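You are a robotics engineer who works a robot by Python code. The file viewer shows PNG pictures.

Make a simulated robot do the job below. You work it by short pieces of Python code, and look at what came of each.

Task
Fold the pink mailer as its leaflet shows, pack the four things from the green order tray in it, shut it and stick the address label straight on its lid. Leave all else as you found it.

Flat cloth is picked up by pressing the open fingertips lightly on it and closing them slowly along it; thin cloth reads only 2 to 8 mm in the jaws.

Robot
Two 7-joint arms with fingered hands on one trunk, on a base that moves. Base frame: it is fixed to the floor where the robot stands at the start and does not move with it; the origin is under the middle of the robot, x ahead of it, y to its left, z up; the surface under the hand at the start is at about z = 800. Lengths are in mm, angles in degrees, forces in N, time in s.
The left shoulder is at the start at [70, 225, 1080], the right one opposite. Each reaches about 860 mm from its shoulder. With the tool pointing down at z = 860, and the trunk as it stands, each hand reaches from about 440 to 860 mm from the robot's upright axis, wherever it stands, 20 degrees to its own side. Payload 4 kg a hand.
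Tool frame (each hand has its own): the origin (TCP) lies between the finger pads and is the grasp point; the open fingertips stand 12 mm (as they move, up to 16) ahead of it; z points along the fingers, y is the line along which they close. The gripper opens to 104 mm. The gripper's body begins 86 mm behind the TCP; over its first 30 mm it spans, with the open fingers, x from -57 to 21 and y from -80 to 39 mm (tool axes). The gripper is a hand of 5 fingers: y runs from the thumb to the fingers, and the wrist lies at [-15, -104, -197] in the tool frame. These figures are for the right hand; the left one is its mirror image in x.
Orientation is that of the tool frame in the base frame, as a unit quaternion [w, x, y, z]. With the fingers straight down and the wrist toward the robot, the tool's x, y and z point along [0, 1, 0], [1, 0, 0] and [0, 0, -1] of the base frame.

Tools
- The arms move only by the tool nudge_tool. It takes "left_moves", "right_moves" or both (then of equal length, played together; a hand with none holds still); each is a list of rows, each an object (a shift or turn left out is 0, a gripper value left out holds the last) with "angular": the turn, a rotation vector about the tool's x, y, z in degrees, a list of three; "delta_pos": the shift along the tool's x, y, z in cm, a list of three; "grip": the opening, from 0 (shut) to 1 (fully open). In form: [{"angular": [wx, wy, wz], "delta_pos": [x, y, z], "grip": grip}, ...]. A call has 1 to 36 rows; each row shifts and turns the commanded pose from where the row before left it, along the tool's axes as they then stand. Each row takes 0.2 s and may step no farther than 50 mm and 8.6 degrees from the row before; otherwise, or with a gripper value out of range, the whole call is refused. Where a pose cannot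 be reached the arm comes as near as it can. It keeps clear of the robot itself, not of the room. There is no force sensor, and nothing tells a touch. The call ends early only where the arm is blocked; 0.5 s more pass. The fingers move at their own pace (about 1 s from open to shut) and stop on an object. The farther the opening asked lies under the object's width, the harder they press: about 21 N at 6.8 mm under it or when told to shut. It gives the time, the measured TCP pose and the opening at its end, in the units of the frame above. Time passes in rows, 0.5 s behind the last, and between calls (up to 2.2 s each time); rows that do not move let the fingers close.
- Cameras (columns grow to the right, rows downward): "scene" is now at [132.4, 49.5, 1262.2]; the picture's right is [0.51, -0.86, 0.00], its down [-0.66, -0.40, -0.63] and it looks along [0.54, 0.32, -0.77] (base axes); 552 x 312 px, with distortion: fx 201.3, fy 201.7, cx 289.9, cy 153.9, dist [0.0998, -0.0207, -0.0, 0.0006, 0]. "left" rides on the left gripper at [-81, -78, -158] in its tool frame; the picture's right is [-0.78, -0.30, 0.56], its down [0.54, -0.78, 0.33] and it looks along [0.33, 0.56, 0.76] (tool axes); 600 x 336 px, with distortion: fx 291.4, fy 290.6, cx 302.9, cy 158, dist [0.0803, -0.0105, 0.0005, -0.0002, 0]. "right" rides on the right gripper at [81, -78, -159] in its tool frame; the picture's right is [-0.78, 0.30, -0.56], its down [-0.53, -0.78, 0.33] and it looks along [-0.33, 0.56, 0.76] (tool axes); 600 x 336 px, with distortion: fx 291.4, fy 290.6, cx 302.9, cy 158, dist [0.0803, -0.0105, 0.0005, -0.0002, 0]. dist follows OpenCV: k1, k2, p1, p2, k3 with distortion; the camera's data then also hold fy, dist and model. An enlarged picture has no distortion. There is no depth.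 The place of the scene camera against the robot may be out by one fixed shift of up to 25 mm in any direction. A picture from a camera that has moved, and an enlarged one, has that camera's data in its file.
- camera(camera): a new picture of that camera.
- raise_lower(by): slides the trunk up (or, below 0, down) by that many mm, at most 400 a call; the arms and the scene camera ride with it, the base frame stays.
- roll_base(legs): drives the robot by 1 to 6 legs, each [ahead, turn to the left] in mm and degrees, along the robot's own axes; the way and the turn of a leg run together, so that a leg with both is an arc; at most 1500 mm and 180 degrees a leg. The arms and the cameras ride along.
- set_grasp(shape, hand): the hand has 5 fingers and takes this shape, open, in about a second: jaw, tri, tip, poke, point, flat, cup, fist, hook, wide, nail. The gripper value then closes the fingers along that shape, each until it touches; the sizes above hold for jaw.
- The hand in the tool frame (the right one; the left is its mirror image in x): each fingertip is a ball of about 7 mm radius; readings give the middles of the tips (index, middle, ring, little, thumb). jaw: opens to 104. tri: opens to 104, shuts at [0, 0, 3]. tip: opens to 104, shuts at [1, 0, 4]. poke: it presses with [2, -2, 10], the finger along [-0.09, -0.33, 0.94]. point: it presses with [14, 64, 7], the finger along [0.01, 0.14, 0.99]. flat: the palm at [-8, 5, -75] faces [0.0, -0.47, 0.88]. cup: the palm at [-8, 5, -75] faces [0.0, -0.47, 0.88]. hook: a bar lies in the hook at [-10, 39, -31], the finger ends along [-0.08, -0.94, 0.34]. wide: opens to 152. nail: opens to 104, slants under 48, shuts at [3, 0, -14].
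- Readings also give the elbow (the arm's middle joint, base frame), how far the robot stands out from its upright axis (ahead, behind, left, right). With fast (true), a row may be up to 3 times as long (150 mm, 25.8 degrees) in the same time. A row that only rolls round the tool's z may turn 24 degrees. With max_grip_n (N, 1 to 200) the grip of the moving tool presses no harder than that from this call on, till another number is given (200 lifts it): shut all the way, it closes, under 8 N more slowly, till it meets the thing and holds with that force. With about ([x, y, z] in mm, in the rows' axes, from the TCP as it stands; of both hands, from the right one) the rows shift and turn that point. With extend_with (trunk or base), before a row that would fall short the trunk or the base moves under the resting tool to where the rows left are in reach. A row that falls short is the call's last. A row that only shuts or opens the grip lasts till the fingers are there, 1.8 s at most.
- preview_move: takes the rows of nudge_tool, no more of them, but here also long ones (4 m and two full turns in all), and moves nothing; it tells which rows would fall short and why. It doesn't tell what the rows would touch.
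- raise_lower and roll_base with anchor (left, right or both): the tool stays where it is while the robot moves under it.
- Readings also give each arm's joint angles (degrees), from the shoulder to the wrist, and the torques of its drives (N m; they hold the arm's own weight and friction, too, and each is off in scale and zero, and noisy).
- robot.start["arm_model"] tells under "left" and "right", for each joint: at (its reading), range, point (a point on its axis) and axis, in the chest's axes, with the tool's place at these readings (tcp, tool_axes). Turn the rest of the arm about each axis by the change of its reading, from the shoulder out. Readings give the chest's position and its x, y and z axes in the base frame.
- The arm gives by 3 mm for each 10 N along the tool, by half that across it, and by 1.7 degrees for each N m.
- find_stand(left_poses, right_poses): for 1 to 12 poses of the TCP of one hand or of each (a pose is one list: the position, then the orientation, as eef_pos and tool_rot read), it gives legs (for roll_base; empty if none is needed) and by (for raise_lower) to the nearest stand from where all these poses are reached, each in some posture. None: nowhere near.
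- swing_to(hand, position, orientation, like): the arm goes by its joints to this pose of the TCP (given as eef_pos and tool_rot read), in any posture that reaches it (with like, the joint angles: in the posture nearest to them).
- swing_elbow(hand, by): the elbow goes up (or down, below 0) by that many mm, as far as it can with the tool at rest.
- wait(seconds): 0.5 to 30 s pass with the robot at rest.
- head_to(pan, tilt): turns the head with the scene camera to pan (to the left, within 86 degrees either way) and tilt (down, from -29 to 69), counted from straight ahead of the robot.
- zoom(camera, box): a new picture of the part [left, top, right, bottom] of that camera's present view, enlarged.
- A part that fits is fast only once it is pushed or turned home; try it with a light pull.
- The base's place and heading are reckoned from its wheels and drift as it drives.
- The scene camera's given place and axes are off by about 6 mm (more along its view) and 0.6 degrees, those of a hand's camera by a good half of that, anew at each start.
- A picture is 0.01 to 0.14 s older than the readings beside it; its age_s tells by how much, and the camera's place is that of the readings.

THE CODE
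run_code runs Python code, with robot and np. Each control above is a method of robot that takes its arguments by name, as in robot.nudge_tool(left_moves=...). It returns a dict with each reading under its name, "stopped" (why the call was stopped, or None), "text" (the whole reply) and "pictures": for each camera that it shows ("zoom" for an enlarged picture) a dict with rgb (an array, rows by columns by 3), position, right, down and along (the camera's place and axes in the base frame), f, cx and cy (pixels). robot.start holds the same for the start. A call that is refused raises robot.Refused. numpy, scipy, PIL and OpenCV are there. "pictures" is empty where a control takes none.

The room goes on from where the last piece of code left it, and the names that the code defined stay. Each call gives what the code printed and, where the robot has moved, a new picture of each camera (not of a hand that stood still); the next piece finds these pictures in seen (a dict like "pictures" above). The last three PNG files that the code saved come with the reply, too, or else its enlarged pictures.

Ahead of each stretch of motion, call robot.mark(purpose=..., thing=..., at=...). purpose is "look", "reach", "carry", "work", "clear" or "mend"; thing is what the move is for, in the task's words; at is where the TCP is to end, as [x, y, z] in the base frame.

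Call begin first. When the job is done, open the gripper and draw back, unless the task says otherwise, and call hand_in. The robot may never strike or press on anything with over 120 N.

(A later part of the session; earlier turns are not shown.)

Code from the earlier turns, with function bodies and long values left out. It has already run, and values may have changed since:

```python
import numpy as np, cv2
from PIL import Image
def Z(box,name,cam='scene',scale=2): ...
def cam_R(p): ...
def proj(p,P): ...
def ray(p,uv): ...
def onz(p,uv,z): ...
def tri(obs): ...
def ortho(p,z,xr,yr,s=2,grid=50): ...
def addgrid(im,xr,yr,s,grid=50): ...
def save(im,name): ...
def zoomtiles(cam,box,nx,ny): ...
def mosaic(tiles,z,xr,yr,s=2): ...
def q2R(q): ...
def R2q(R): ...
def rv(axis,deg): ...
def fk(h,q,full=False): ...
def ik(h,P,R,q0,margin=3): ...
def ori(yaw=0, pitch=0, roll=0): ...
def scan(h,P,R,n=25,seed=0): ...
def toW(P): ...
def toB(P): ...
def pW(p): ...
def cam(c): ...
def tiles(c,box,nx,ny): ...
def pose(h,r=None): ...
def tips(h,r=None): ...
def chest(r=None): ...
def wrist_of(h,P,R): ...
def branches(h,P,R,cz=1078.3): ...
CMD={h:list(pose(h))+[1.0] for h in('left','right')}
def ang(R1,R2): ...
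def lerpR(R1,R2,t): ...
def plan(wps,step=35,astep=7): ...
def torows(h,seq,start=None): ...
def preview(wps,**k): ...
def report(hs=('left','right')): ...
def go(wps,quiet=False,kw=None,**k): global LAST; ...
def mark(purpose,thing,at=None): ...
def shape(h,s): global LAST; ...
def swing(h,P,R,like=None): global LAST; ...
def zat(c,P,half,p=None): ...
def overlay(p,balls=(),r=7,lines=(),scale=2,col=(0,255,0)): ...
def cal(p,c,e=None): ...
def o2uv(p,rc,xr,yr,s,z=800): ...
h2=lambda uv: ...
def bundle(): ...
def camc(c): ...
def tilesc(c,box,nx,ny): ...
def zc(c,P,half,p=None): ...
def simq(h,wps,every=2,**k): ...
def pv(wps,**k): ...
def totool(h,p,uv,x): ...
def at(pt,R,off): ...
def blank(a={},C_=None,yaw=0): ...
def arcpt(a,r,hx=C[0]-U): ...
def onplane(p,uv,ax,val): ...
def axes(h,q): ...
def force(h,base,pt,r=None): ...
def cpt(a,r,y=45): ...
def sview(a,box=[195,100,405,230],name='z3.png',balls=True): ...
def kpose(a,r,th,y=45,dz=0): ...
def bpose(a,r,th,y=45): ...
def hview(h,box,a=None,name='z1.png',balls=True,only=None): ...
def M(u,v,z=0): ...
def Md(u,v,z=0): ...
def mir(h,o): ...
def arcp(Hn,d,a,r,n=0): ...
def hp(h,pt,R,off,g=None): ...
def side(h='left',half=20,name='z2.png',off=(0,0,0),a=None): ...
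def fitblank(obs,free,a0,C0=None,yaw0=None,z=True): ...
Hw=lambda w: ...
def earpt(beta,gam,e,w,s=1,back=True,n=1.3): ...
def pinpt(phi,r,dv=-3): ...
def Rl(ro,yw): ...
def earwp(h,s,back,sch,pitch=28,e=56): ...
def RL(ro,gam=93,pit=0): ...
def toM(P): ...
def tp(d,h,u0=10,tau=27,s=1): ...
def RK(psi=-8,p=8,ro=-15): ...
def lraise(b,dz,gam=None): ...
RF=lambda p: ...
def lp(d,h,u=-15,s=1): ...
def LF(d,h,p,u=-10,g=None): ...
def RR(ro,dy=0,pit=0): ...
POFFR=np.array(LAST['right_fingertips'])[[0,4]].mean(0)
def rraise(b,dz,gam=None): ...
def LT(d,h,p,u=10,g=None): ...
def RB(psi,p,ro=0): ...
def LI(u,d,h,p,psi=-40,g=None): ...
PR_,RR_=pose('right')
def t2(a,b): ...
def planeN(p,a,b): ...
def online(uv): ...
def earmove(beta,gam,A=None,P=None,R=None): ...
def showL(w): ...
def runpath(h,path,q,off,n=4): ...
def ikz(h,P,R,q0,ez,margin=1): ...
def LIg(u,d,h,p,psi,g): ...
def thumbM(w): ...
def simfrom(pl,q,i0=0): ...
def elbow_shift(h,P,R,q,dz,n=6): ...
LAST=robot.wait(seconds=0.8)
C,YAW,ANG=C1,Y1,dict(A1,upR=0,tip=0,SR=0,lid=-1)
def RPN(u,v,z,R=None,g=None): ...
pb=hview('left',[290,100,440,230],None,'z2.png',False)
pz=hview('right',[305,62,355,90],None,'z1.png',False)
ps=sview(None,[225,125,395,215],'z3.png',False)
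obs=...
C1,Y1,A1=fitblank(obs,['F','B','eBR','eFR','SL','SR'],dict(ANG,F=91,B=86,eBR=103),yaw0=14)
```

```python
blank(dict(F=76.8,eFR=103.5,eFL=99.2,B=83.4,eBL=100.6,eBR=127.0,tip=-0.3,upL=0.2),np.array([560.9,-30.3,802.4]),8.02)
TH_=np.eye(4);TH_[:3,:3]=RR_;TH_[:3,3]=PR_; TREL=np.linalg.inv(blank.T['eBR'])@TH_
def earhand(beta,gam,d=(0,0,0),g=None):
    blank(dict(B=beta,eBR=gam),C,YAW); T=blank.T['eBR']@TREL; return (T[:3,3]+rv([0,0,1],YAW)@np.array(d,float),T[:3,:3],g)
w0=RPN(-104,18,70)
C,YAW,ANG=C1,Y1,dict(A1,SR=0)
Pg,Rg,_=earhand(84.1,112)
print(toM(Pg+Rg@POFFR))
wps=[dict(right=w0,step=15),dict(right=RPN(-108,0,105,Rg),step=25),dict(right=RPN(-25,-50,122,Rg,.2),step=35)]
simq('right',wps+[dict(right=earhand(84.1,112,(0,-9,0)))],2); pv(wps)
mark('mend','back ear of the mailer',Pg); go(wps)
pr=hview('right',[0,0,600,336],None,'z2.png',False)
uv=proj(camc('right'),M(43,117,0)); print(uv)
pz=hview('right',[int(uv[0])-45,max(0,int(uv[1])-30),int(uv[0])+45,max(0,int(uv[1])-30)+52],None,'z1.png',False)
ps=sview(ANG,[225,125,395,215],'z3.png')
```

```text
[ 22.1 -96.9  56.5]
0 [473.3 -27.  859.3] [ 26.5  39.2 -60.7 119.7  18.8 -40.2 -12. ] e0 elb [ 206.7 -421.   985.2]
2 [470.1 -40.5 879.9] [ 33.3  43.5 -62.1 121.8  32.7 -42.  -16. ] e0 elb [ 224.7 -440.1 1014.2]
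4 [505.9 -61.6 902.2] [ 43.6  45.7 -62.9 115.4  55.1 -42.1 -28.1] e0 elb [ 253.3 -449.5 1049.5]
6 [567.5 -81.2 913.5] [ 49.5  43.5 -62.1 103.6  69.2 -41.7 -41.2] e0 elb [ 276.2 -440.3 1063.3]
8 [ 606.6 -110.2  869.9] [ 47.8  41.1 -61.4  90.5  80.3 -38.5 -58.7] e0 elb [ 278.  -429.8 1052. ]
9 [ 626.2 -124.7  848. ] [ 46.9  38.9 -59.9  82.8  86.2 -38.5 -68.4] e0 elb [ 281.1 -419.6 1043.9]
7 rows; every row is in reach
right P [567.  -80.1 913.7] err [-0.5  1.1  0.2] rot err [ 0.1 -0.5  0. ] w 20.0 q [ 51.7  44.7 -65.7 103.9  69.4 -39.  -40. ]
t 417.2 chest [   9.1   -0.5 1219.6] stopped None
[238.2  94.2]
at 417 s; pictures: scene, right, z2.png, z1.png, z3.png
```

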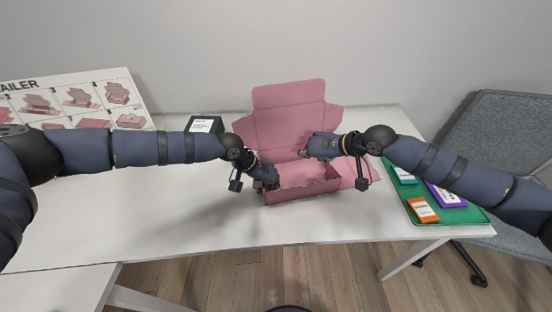

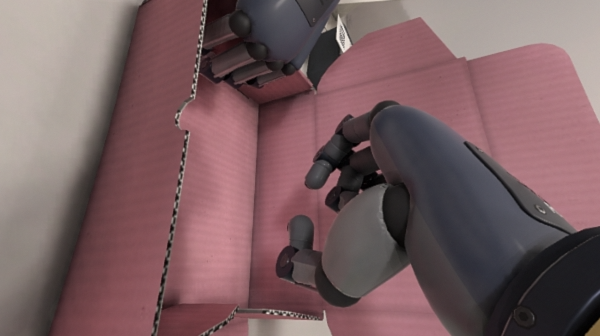

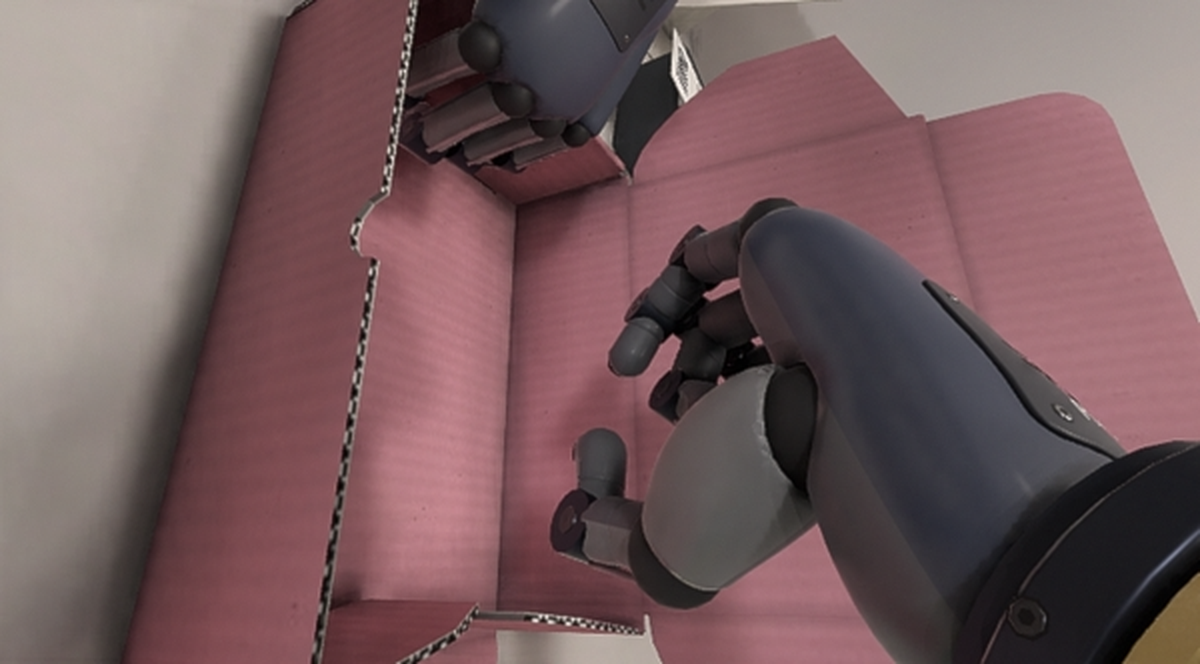

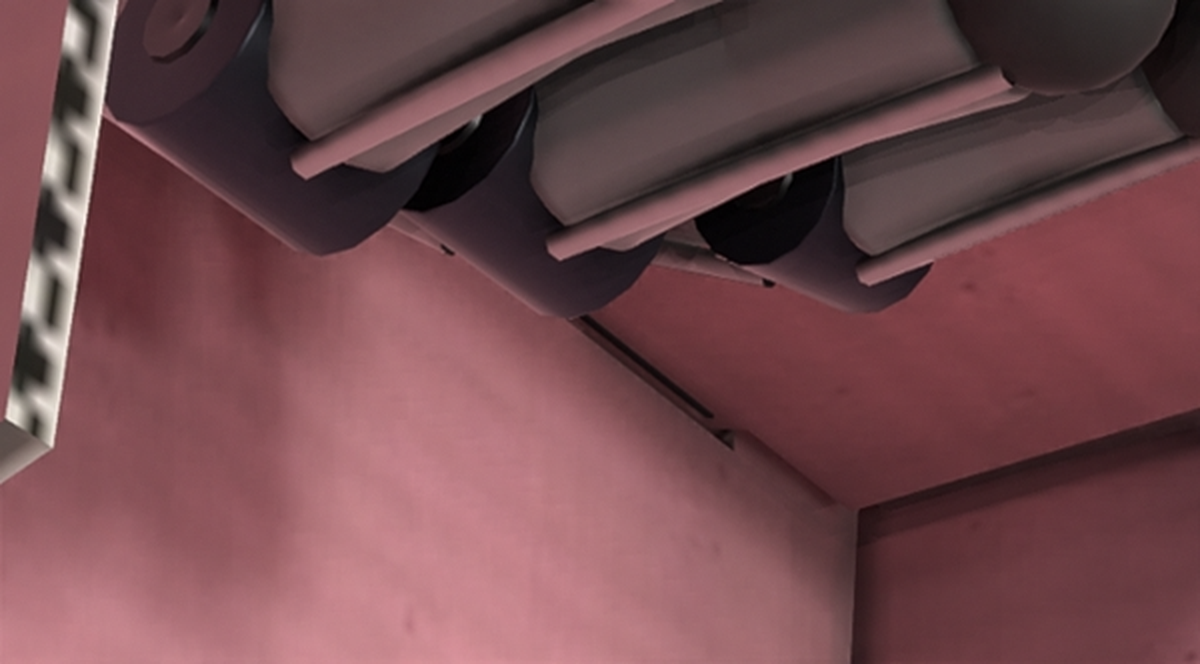

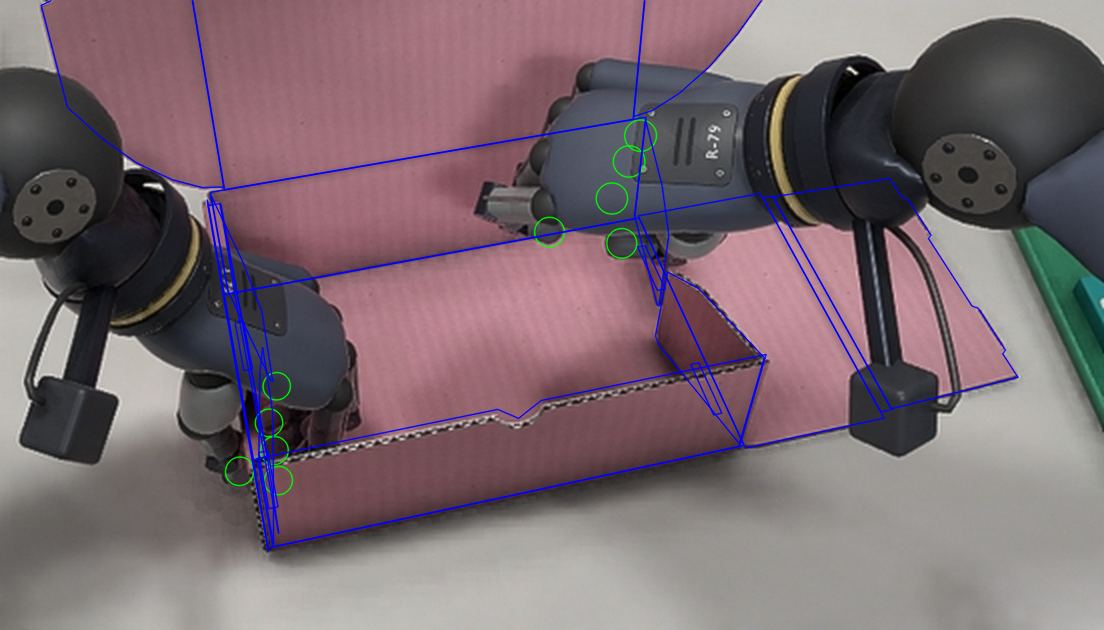

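```python
wps=[dict(right=earhand(84.1,112,(-4,-10,38),.2),step=30),dict(right=earhand(84.1,112,(-1,-11,0),.2),step=18)]
pv(wps); go(wps,quiet=True)
print([toM(t) for t in tips('right')])
pr=hview('right',[150,100,450,336],dict(ANG,F=90),'z1.png',only=['eBR','eFR'])
go([dict(right=earhand(84.1,112,(-1,-11,0),0),n=3)],kw=dict(max_grip_n=200))
wps=[dict(right=earhand(87,109,(-.5,-4,-1),0),n=2),dict(right=earhand(91,109,(0,-3,-2),0),n=3)]
go(wps)
print([toM(t) for t in tips('right')])
ps=sview(dict(ANG,B=91,eBR=106,F=90),[225,125,395,215],'z3.png'); pa=sview(None,[240,150,280,180],'z2.png',False)
```

```text
6 rows; every row is in reach
[array([ 29.7, -88. ,  58.3]), array([  16.2, -110.9,   90.4]), array([  24.1, -120.1,  103.7]), array([  29.2, -126.1,  114.2]), array([  18.1, -120.4,   54.3])]
right P [ 623.6 -126.3  849.7] err [-2.1  0.6  1.7] rot err [-0.1 -0.6  0.2] w 2.2 q [ 48.8  40.4 -63.8  83.5  88.5 -35.8 -68.8]
t 420.6 chest [   8.5   -0.3 1219.6] stopped None
right P [ 618.6 -123.2  843.8] err [-0.5 -0.1  4. ] rot err [ 0.1 -0.6 -0.4] w 0.8 q [ 44.8  41.8 -62.6  85.2  93.3 -29.9 -80.1]
t 422.1 chest [   8.1   -0.7 1220.6] stopped None
[array([ 16.1, -93. ,  52. ]), array([  -1.5, -105.8,   94.6]), array([   6.3, -114.6,  107.5]), array([  12.2, -120.3,  118.1]), array([  12.2, -106.4,   52.1])]
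at 422 s; pictures: scene, right, z1.png, z3.png, z2.png
```

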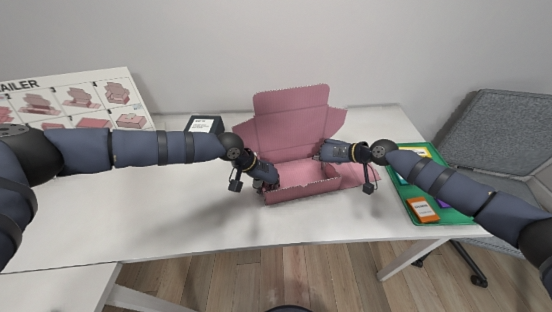

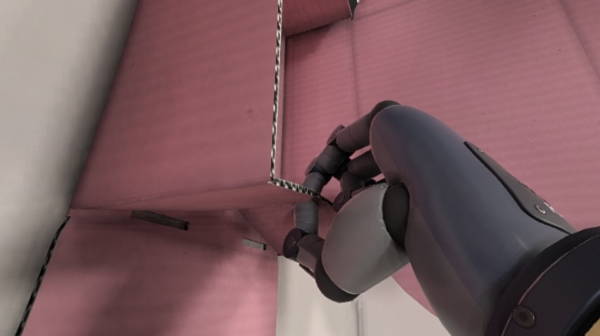

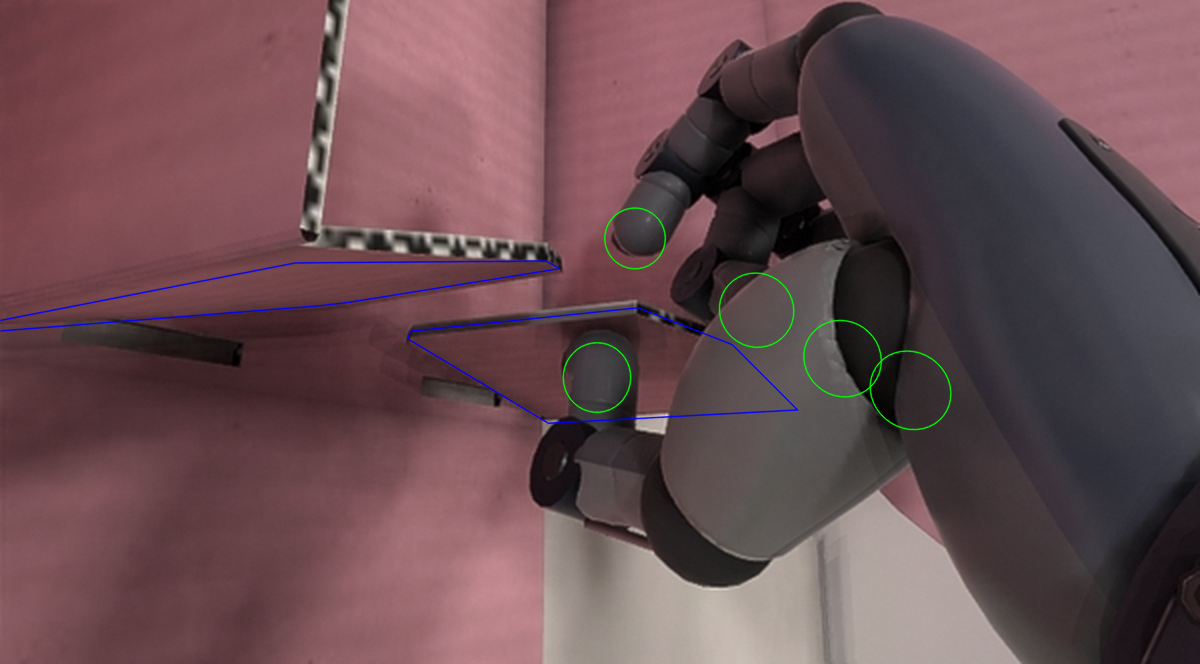

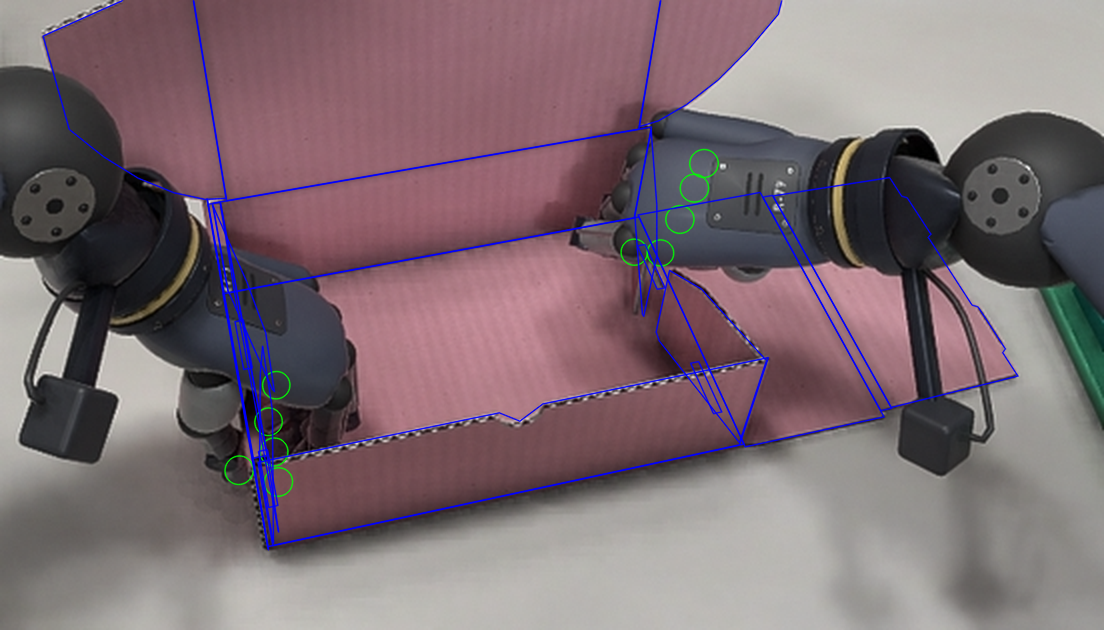

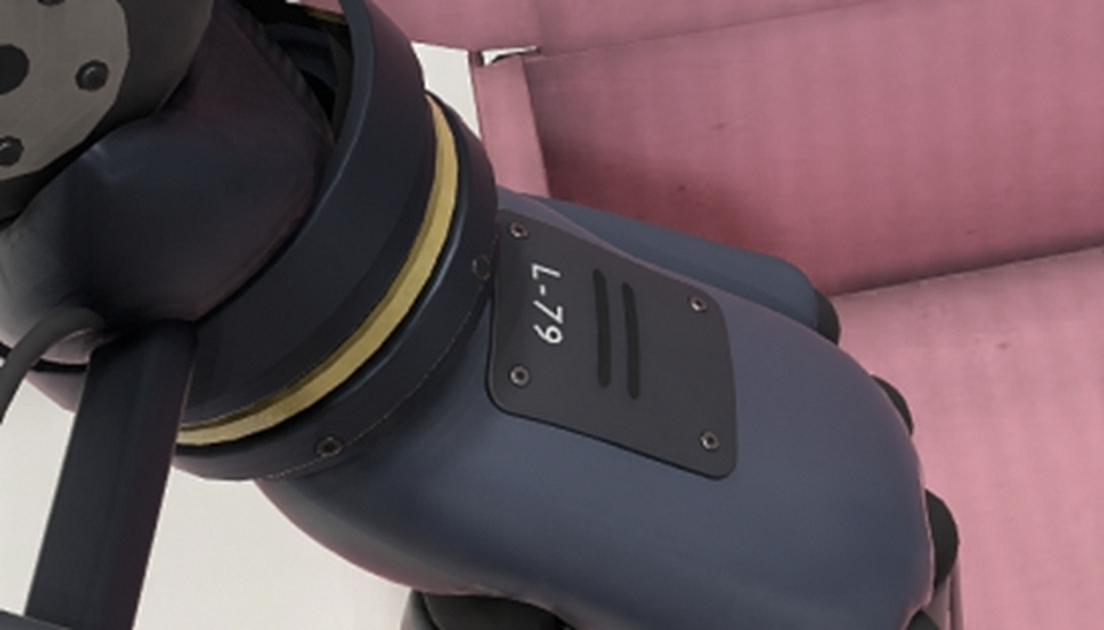

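```python
pb1=hview('left',[290,100,440,230],None,'z2.png',False)
Pc,Rc,_=CMD['left']
go([dict(left=(Pc+np.array([0,0,-2.5]),Rc,0),n=3)],kw=dict(max_grip_n=6))
print([toM(t) for t in tips('left')])
pb2=hview('left',[290,100,440,230],None,'z3.png',False); pz=hview('right',[300,0,380,45],None,'z1.png',False)
```

```text
left P [497.4  78.9 818.8] err [ 1.1 -0.9  3.4] rot err [-0.3 -0.2 -0. ] w 8.6 q [  79.    33.2 -108.3   92.6   91.   -42.   -26. ]
t 423.1 chest [   7.7   -0.7 1220.6] stopped None
[array([-52.8, 113.8,  10.9]), array([-35.6, 111.9,  11.4]), array([-18.3, 112.7,  14.3]), array([ -5.2, 106.2,  27.1]), array([-44.5, 133.6,  15.3])]
at 423 s; pictures: scene, z2.png, z3.png, z1.png
```

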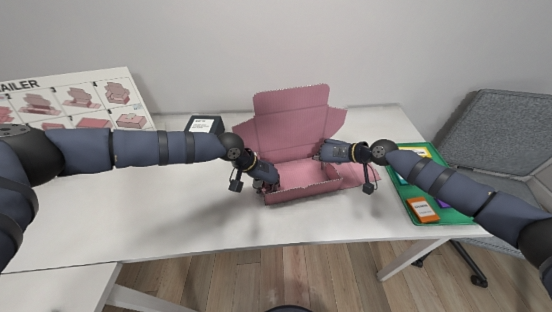

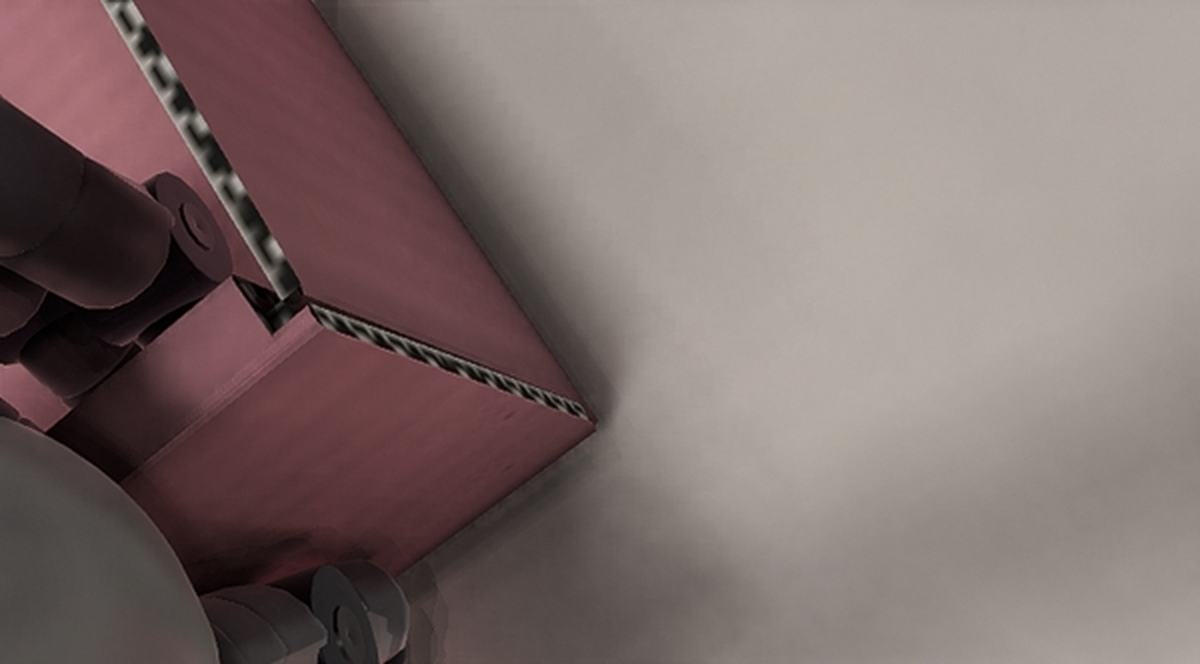

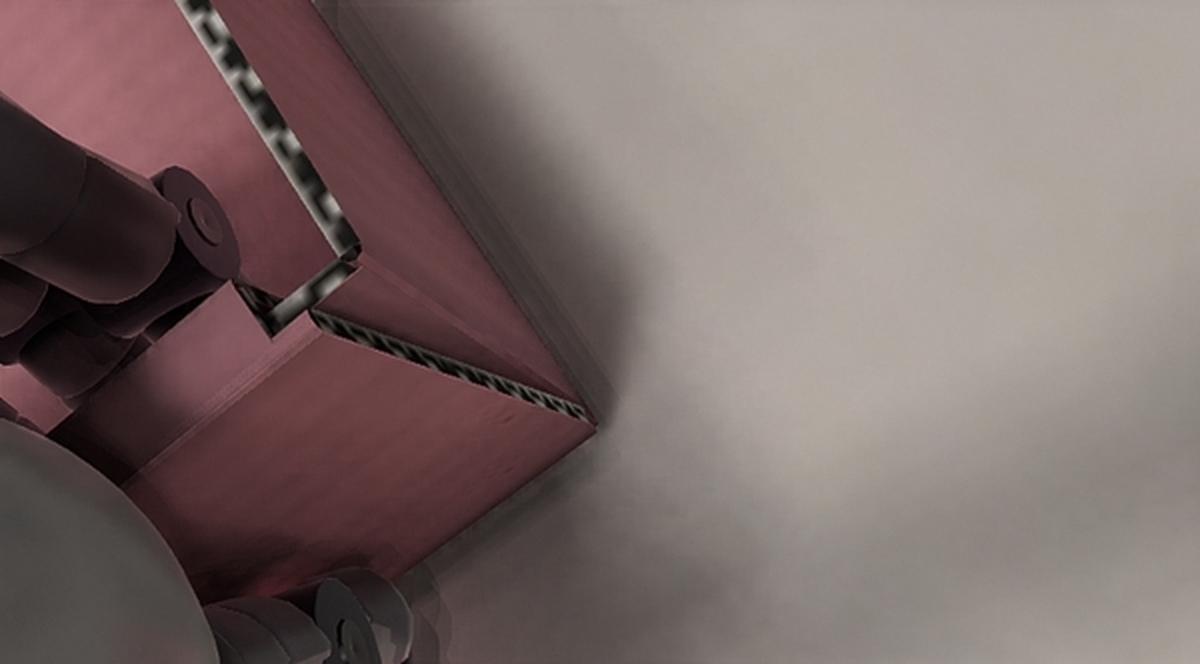

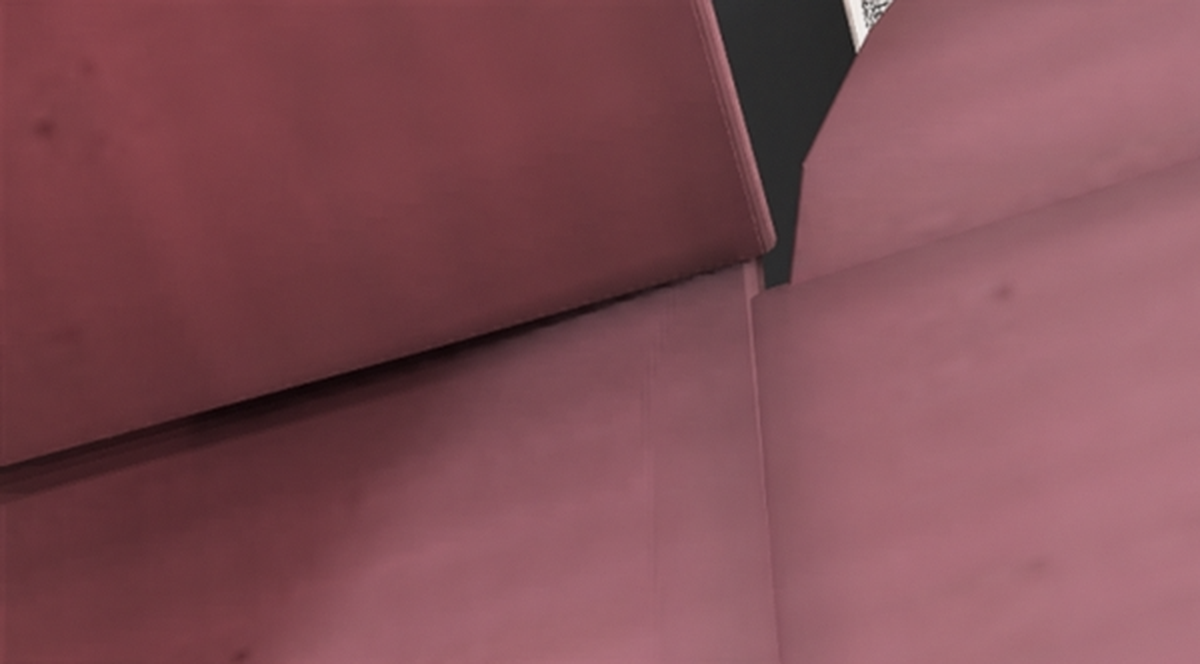

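```python
PL_,RL_=pose('left'); print(toM(PL_),toM(CMD['left'][0]))
go([dict(left=(M(-44,122.3,17),RB(-90,-4),.13),n=3),dict(left=(M(-44,122.3,22),RB(-90,0),.24),n=3)],kw=dict(max_grip_n=200))
print([toM(t) for t in tips('left')])
pz=hview('right',[270,0,390,68],None,'z1.png',False); pb2=hview('left',[290,100,440,230],None,'z2.png',False); pa=sview(None,[245,150,305,210],'z3.png',False)
```

```text
[-45.4 124.6  16.4] [-46.2 125.6  13. ]
left P [497.8  76.8 825.4] err [-1.5 -0.2  1. ] rot err [ 0.1 -0.2  0. ] w 24.2 q [  74.9   39.7 -104.8   96.1   92.1  -32.7  -27.3]
t 424.8 chest [   8.1   -0.9 1220.6] stopped None
[array([-51.8, 102.4,  19.7]), array([-34.1, 103.4,  19.2]), array([-17.4, 102.7,  22.9]), array([ -3.2, 100.2,  36.2]), array([-45.5, 142.1,  19.5])]
at 425 s; pictures: scene, left, z1.png, z2.png, z3.png
```

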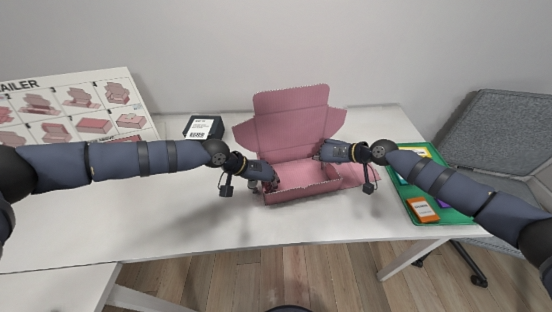

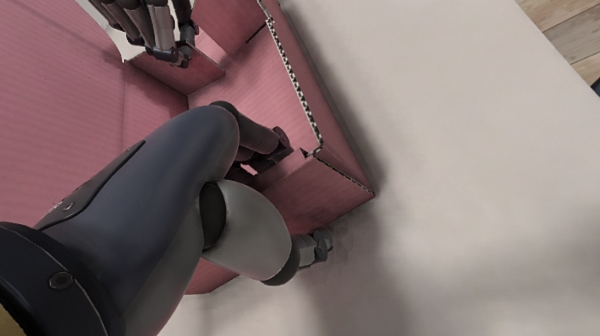

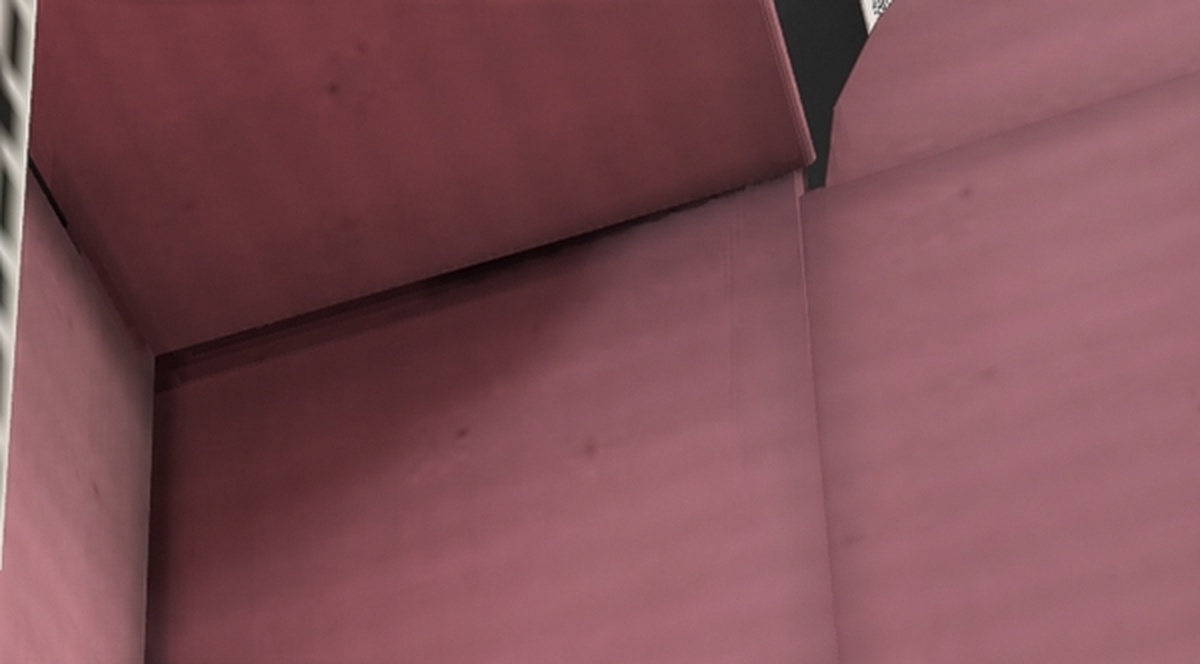

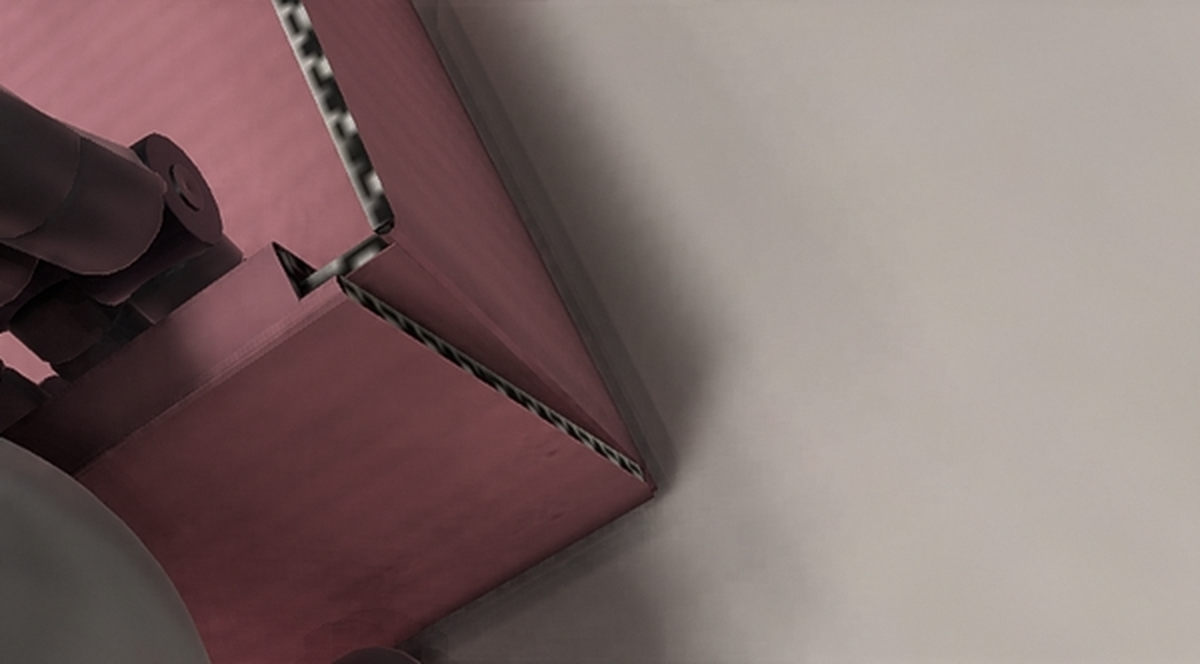

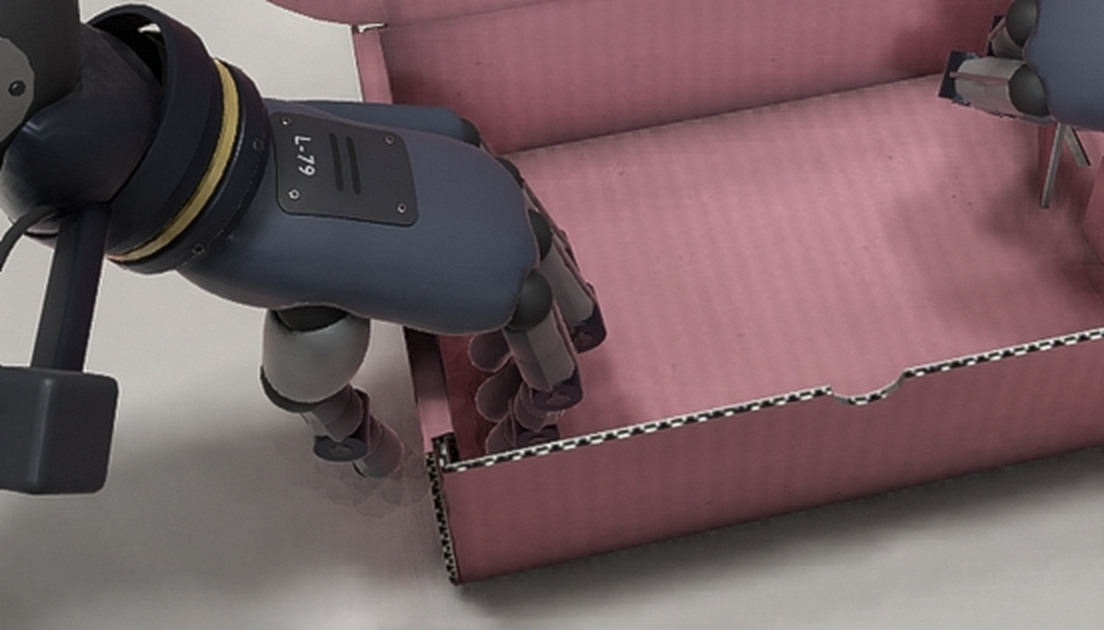

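```python
pz=hview('right',[262,4,312,42],None,'z1.png',False)
print(toM(pz['position']))
im=pz['rgb'].astype(float); im=np.clip((im/255)**0.6*255*1.2,0,255).astype(np.uint8); save(np.array(Image.fromarray(im).resize((1200,im.shape[0]*2),Image.LANCZOS)),'z1.png')
```

```text
[-150.5 -148.5  114.6]
at 425 s; pictures: z1.png
```

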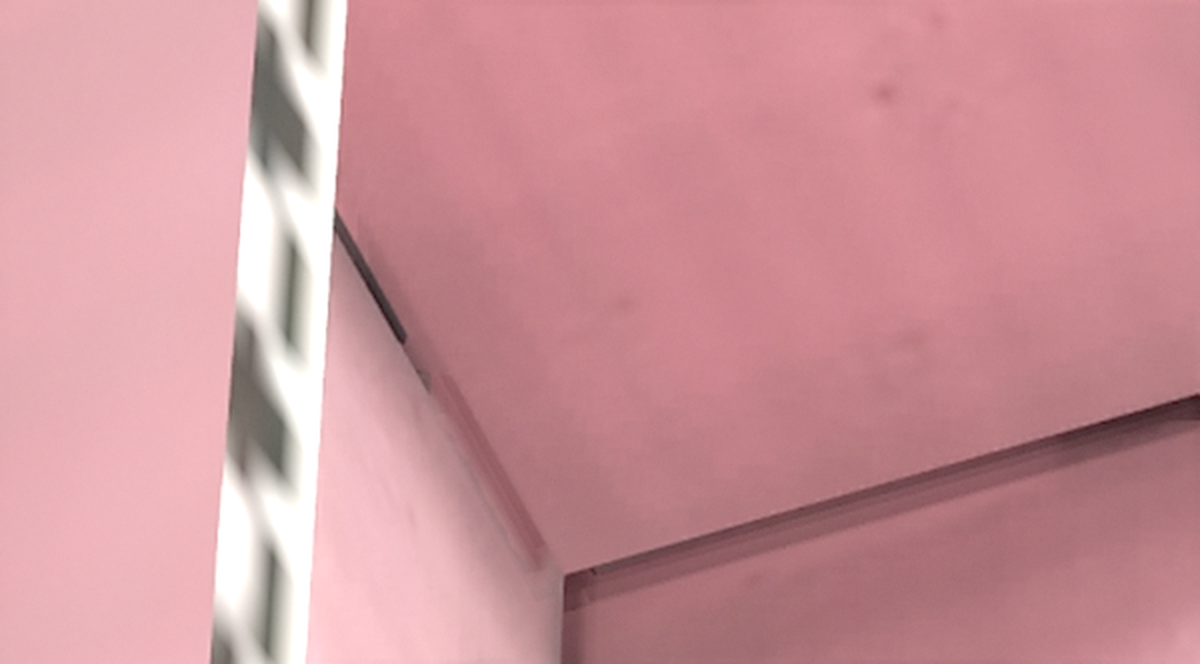

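```python
wps=[dict(right=earhand(85,109,(0,-3,0),0),n=2),dict(right=earhand(84.5,109,(0,-6,1),.2),n=2)]
mark('clear','back ear of the mailer',earhand(84.5,109,(-10,-8,60))[0]); go(wps,quiet=True)
wps=[dict(right=earhand(84.5,109,(-10,-8,60),.2),left=(M(-15,122.3,54),RB(-95,0),.24),n=4,ease=True)]
pv(wps); go(wps)
uv=proj(camc('right'),M(43,117,0)); print(uv)
pz=hview('right',[int(uv[0])-60,max(0,int(uv[1])-45),int(uv[0])+60,max(0,int(uv[1])-45)+68],None,'z1.png',False)
ps=sview(dict(ANG,B=84.5,F=84.5,eBR=101),[225,125,425,225],'z3.png')
```

```text
4 rows; every row is in reach
left P [527.4  83.9 857.8] err [-0.   0.1  1.4] rot err [-0.1  0.1  0.2] w 24.2 q [  77.    38.8 -100.4   90.7  104.   -40.5  -41.5]
right P [ 613.2 -128.3  907.7] err [-2.   0.8 -0.1] rot err [ 0.  -0.3 -0.2] w 20.8 q [ 53.3  44.7 -63.   90.8  90.2 -40.8 -65. ]
t 428.2 chest [   9.6    0.7 1219.3] stopped None
[230.8  40.5]
at 428 s; pictures: scene, right, left, z1.png, z3.png
```

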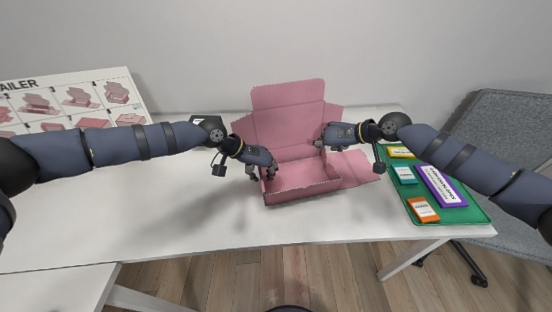

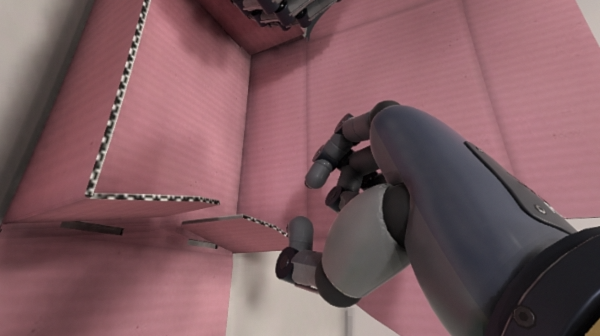

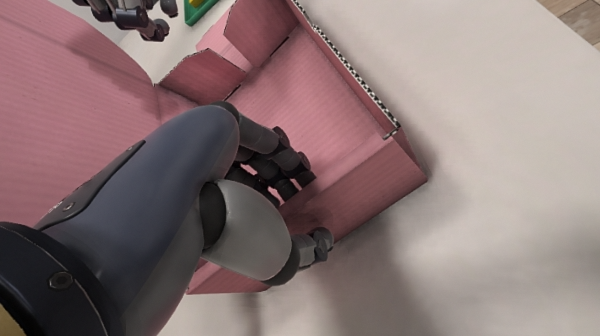

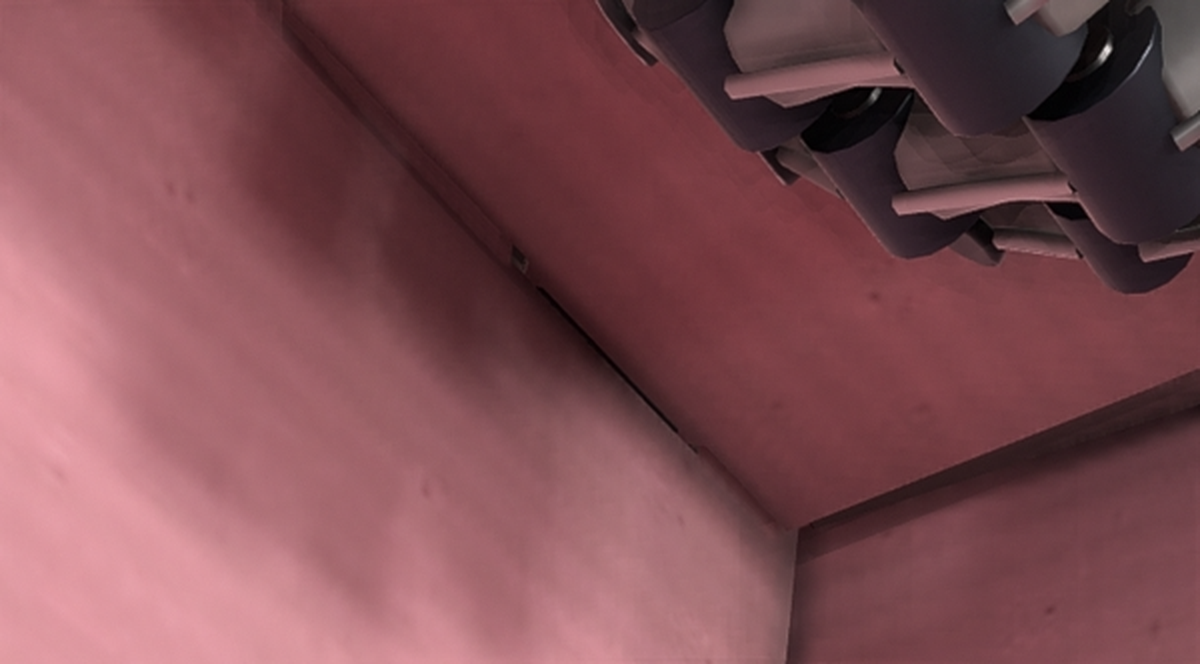

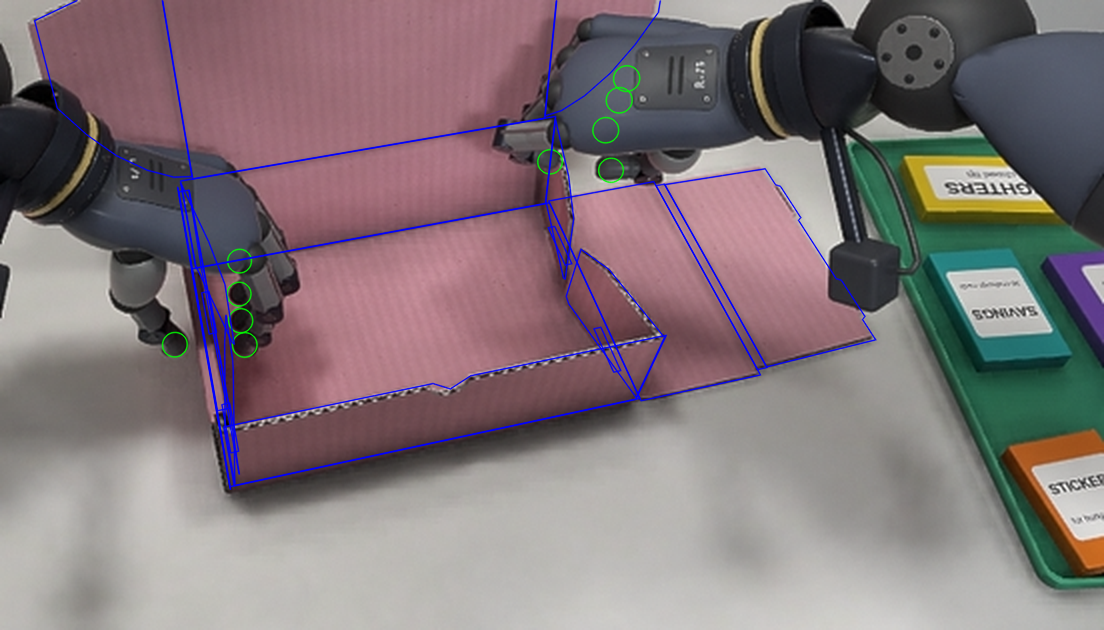

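```python
Cold,Yold=C.copy(),YAW
LG0=(M(-15,122.3,53),RB(-95,0))
Cn,Yn=np.array([545,-10,802.4]),-3.
def boxT(C_,Y_,al=0):
    T=np.eye(4);T[:3,:3]=rv([0,0,1],Y_);T[:3,3]=C_
    H=np.eye(4);H[:3,:3]=rv([1,0,0],-al);p=np.array([0,126.5,-2.7]);H[:3,3]=p-H[:3,:3]@p
    return T@H
def carryL(C_,Y_,al=0,xp=0,dz=0,g=0):
    D=boxT(C_,Y_,al)@np.linalg.inv(boxT(Cold,Yold)); R=D[:3,:3]@LG0[1]
    return (D[:3,:3]@LG0[0]+D[:3,3]+np.array([0,0,dz]),R@rv([1,0,0],xp),g)
C,YAW=Cn,Yn
def RT(d,h,p,u=0,psi=90,g=.29): R=RB(psi,p); return (lp(d,h,u,-1)-R@np.array([0,-7-52*g,2.4]),R,g)
def RFg(d,h,p,u=0,psi=90,g=.29): R=RB(psi,p); return (lp(d,h,u,-1)-R@np.array([-2.5,7+52*g,3.7]),R,g)
print('check pitch sign',np.round(rv([0,0,1],-YAW)@carryL(Cn,Yn,7,8)[1],2),np.round(rv([0,0,1],-YAW)@RB(-95,15),2))
def flap(ts,ph,L,n=0):
    a=np.radians([ts,ts+ph/2,ts+ph]); p=np.array([0,-1.35])+78.8*np.array([np.cos(a[0]),np.sin(a[0])])+6.4*np.array([np.cos(a[1]),np.sin(a[1])])
    return p+L*np.array([np.cos(a[2]),np.sin(a[2])])+n*np.array([np.sin(a[2]),-np.cos(a[2])])
for ts,ph in ((10,8),(20,14),(32,20),(45,25),(58,30),(70,38),(76,50),(80,62),(37,14)): print(ts,ph,flap(ts,ph,55,8.35).round(),'tip',flap(ts,ph,76.3).round())
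pre=RT(192,75,42,0,78)
P1=[pre,RT(180,20,47,0,80),RT(142,18,47,0,82),RT(137,32,46,0,84),RT(124,62,42,0,86),RT(98,95,36,0,88),RT(65,120,28,0,90),RT(25,130,20),RT(-12,126,14),RT(60,140,25),RT(160,110,40),
    RFg(135,80,48),RFg(105,95,50),RFg(72,107,50),RFg(42,113,52),RFg(-6,109,52),RFg(-30,88,40),RFg(-36,60,10),RFg(-30,20,0,psi=95)]
q=ik('right',pre[0]-chest(),pre[1],np.array(LAST['right_joint angles']),1)[0]
simq('right',[dict(right=pre)],2)
Q,E=runpath('right',P1,q,np.zeros(3),3); print(Q[2::3].round(),E)
print([np.round(w[0]+w[1]@np.array([-15,-104,-197])).tolist() for w in P1[:4]])
simq('left',[dict(left=carryL(Cn,Yn,0)),dict(left=carryL(Cn,Yn,7,8,-5))],2)
```

```text
check pitch sign [[ 1.  -0.1  0. ]
 [-0.1 -1.   0. ]
 [ 0.  -0.  -1. ]] [[ 1.  -0.1 -0. ]
 [-0.1 -1.  -0.3]
 [ 0.   0.3 -1. ]]
10 8 [139.  23.] tip [156.  37.]
20 14 [130.  52.] tip [143.  71.]
32 20 [112.  83.] tip [119. 105.]
45 25 [ 86. 109.] tip [ 85. 131.]
58 30 [ 54. 126.] tip [ 46. 148.]
70 38 [ 18. 134.] tip [  3. 152.]
76 50 [ -8. 131.] tip [-27. 143.]
80 62 [-27. 123.] tip [-49. 129.]
37 14 [109.  88.] tip [116. 110.]
0 [ 601.4 -159.8  905.5] [ 48.   48.3 -56.7  88.9 103.3 -43.7 -75.6] e0 elb [ 259.2 -459.7 1072. ]
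2 [ 573.7 -221.   900.9] [ 37.8  52.9 -45.3  82.5 124.2 -53.3 -91. ] e0 elb [ 219.5 -479.1 1061.4]
4 [ 546.1 -282.2  896.3] [ 31.4  54.5 -38.1  71.2 139.1 -67.5 -99.4] e0 elb [ 197.8 -486.1 1055.3]
5 [ 532.2 -312.8  894. ] [  30.    54.3  -36.2   63.6  144.4  -76.  -101.4] e0 elb [ 194.7 -485.5 1052.2]
[[  28.   52.  -30.   64.  140.  -78.  -99.]
 [  30.   43.  -31.   47.  139.  -86. -109.]
 [  30.   41.  -32.   52.  138.  -83. -108.]
 [  31.   42.  -33.   55.  137.  -83. -105.]
 [  32.   46.  -35.   64.  135.  -79.  -98.]
 [  35.   48.  -38.   74.  130.  -74.  -89.]
 [  42.   48.  -43.   82.  121.  -70.  -77.]
 [  48.   45.  -49.   88.  111.  -67.  -65.]
 [  52.   41.  -54.   89.  102.  -65.  -56.]
 [  45.   48.  -44.   85.  118.  -70.  -71.]
 [  37.   49.  -34.   64.  135.  -86.  -94.]
 [  37.   41.  -34.   44.  136.  -96. -108.]
 [  34.   41.  -33.   51.  138.  -91. -104.]
 [  33.   41.  -33.   59.  138.  -86. -101.]
 [  32.   39.  -33.   62.  139.  -82. -100.]
 [  32.   36.  -35.   66.  137.  -76.  -98.]
 [  34.   37.  -41.   73.  127.  -68.  -91.]
 [  47.   40.  -56.   85.   99.  -63.  -62.]
 [  51.   36.  -62.   80.   91.  -67.  -63.]] 0.0011179054571428626
[[493.0, -519.0, 971.0], [498.0, -515.0, 898.0], [507.0, -478.0, 896.0], [515.0, -472.0, 914.0]]
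0 [530.4  93.5 856.1] [ 75.5  38.6 -97.9  87.4 108.7 -45.3 -51.9] e0 elb [ 340.2  416.1 1149.1]
2 [536.4 112.9 855.4] [ 73.8  37.5 -94.4  80.5 115.1 -55.3 -68.9] e0 elb [ 342.2  410.5 1141.8]
3 [536.8 119.7 850.5] [ 73.8  38.  -95.   80.9 114.  -54.7 -68.9] e0 elb [ 340.4  413.2 1142. ]
at 428 s; pictures: none, as the robot has not moved
```

```python
mark('reach','right side flap of the mailer',pre[0])
w=[dict(right=(pre[0],pre[1],.5),left=(LG0[0],LG0[1],0),n=6,ease=True)]
pv(w); go(w,kw=dict(max_grip_n=200))
shape('right','jaw'); CMD['right'][2]=1.
mark('work','mailer',carryL(Cn,Yn,7,-8,-5)[0])
w=[dict(left=carryL(Cn,Yn,0),right=RT(190,45,45,0,79),n=7,ease=True),dict(left=carryL(Cn,Yn,0,0,-4),n=1),dict(left=carryL(Cn,Yn,7,-8,-5),right=RT(184,20,47,0,80),n=5)]
pv(w); go(w)
print([toM(t) for t in tips('left')],[toM(t) for t in tips('right')])
A2=dict(ANG,B=84.5,F=84.5,eBR=101,upR=7,SR=-2)
ps=sview(A2,[225,110,425,225],'z3.png'); pr=hview('right',[0,0,600,336],A2,'z1.png')
```

```text
8 rows; every row is in reach
left P [528.   82.8 855.5] err [ 0.6 -0.9  0.1] rot err [-0.1  0.1  0.1] w 10.9 q [  76.7   38.8 -100.3   90.5  104.1  -40.5  -41.9]
right P [ 528.8 -312.4  893.9] err [-3.5  0.4 -0.1] rot err [-0.  -0.4 -0.3] w 51.5 q [  29.    54.6  -35.6   64.8  144.6  -75.1 -101.7]
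t 430.8 chest [   9.7    0.5 1219.8] stopped None
right jaw [[5.7, 56.9, 3.3], [-10.0, 55.7, 4.2], [-28.0, 53.9, 1.3], [-42.9, 47.0, -14.6], [2.3, -59.2, 2.2]] 94.3
13 rows; every row is in reach
left P [537.1 118.9 855.7] err [ 0.3 -0.9  5.2] rot err [-0.2 -0.4 -0.1] w 10.1 q [ 64.6  40.6 -84.7  74.8 129.1 -58.2 -86.9]
right P [ 529.4 -304.7  839.8] err [-2.4  1.4 -0.4] rot err [-0.1 -0.2 -0.2] w 30.7 q [  30.9   44.9  -35.6   47.9  143.4  -85.1 -111. ]
t 434.9 chest [   9.     0.4 1219.1] stopped None
[array([-22.5, 115.1,  53.2]), array([ -4.9, 116.4,  53.6]), array([ 11. , 117.5,  57.5]), array([ 27.6, 119. ,  67.7]), array([-16.3, 134. ,  51.1])] [array([  -2.8, -276.8,   51.2]), array([  14.5, -279.6,   50. ]), array([  28.6, -283.5,   53.8]), array([  43.2, -294.4,   64.4]), array([  -2.4, -308.3,   18.8])]
at 435 s; pictures: scene, right, left, z3.png, z1.png
```

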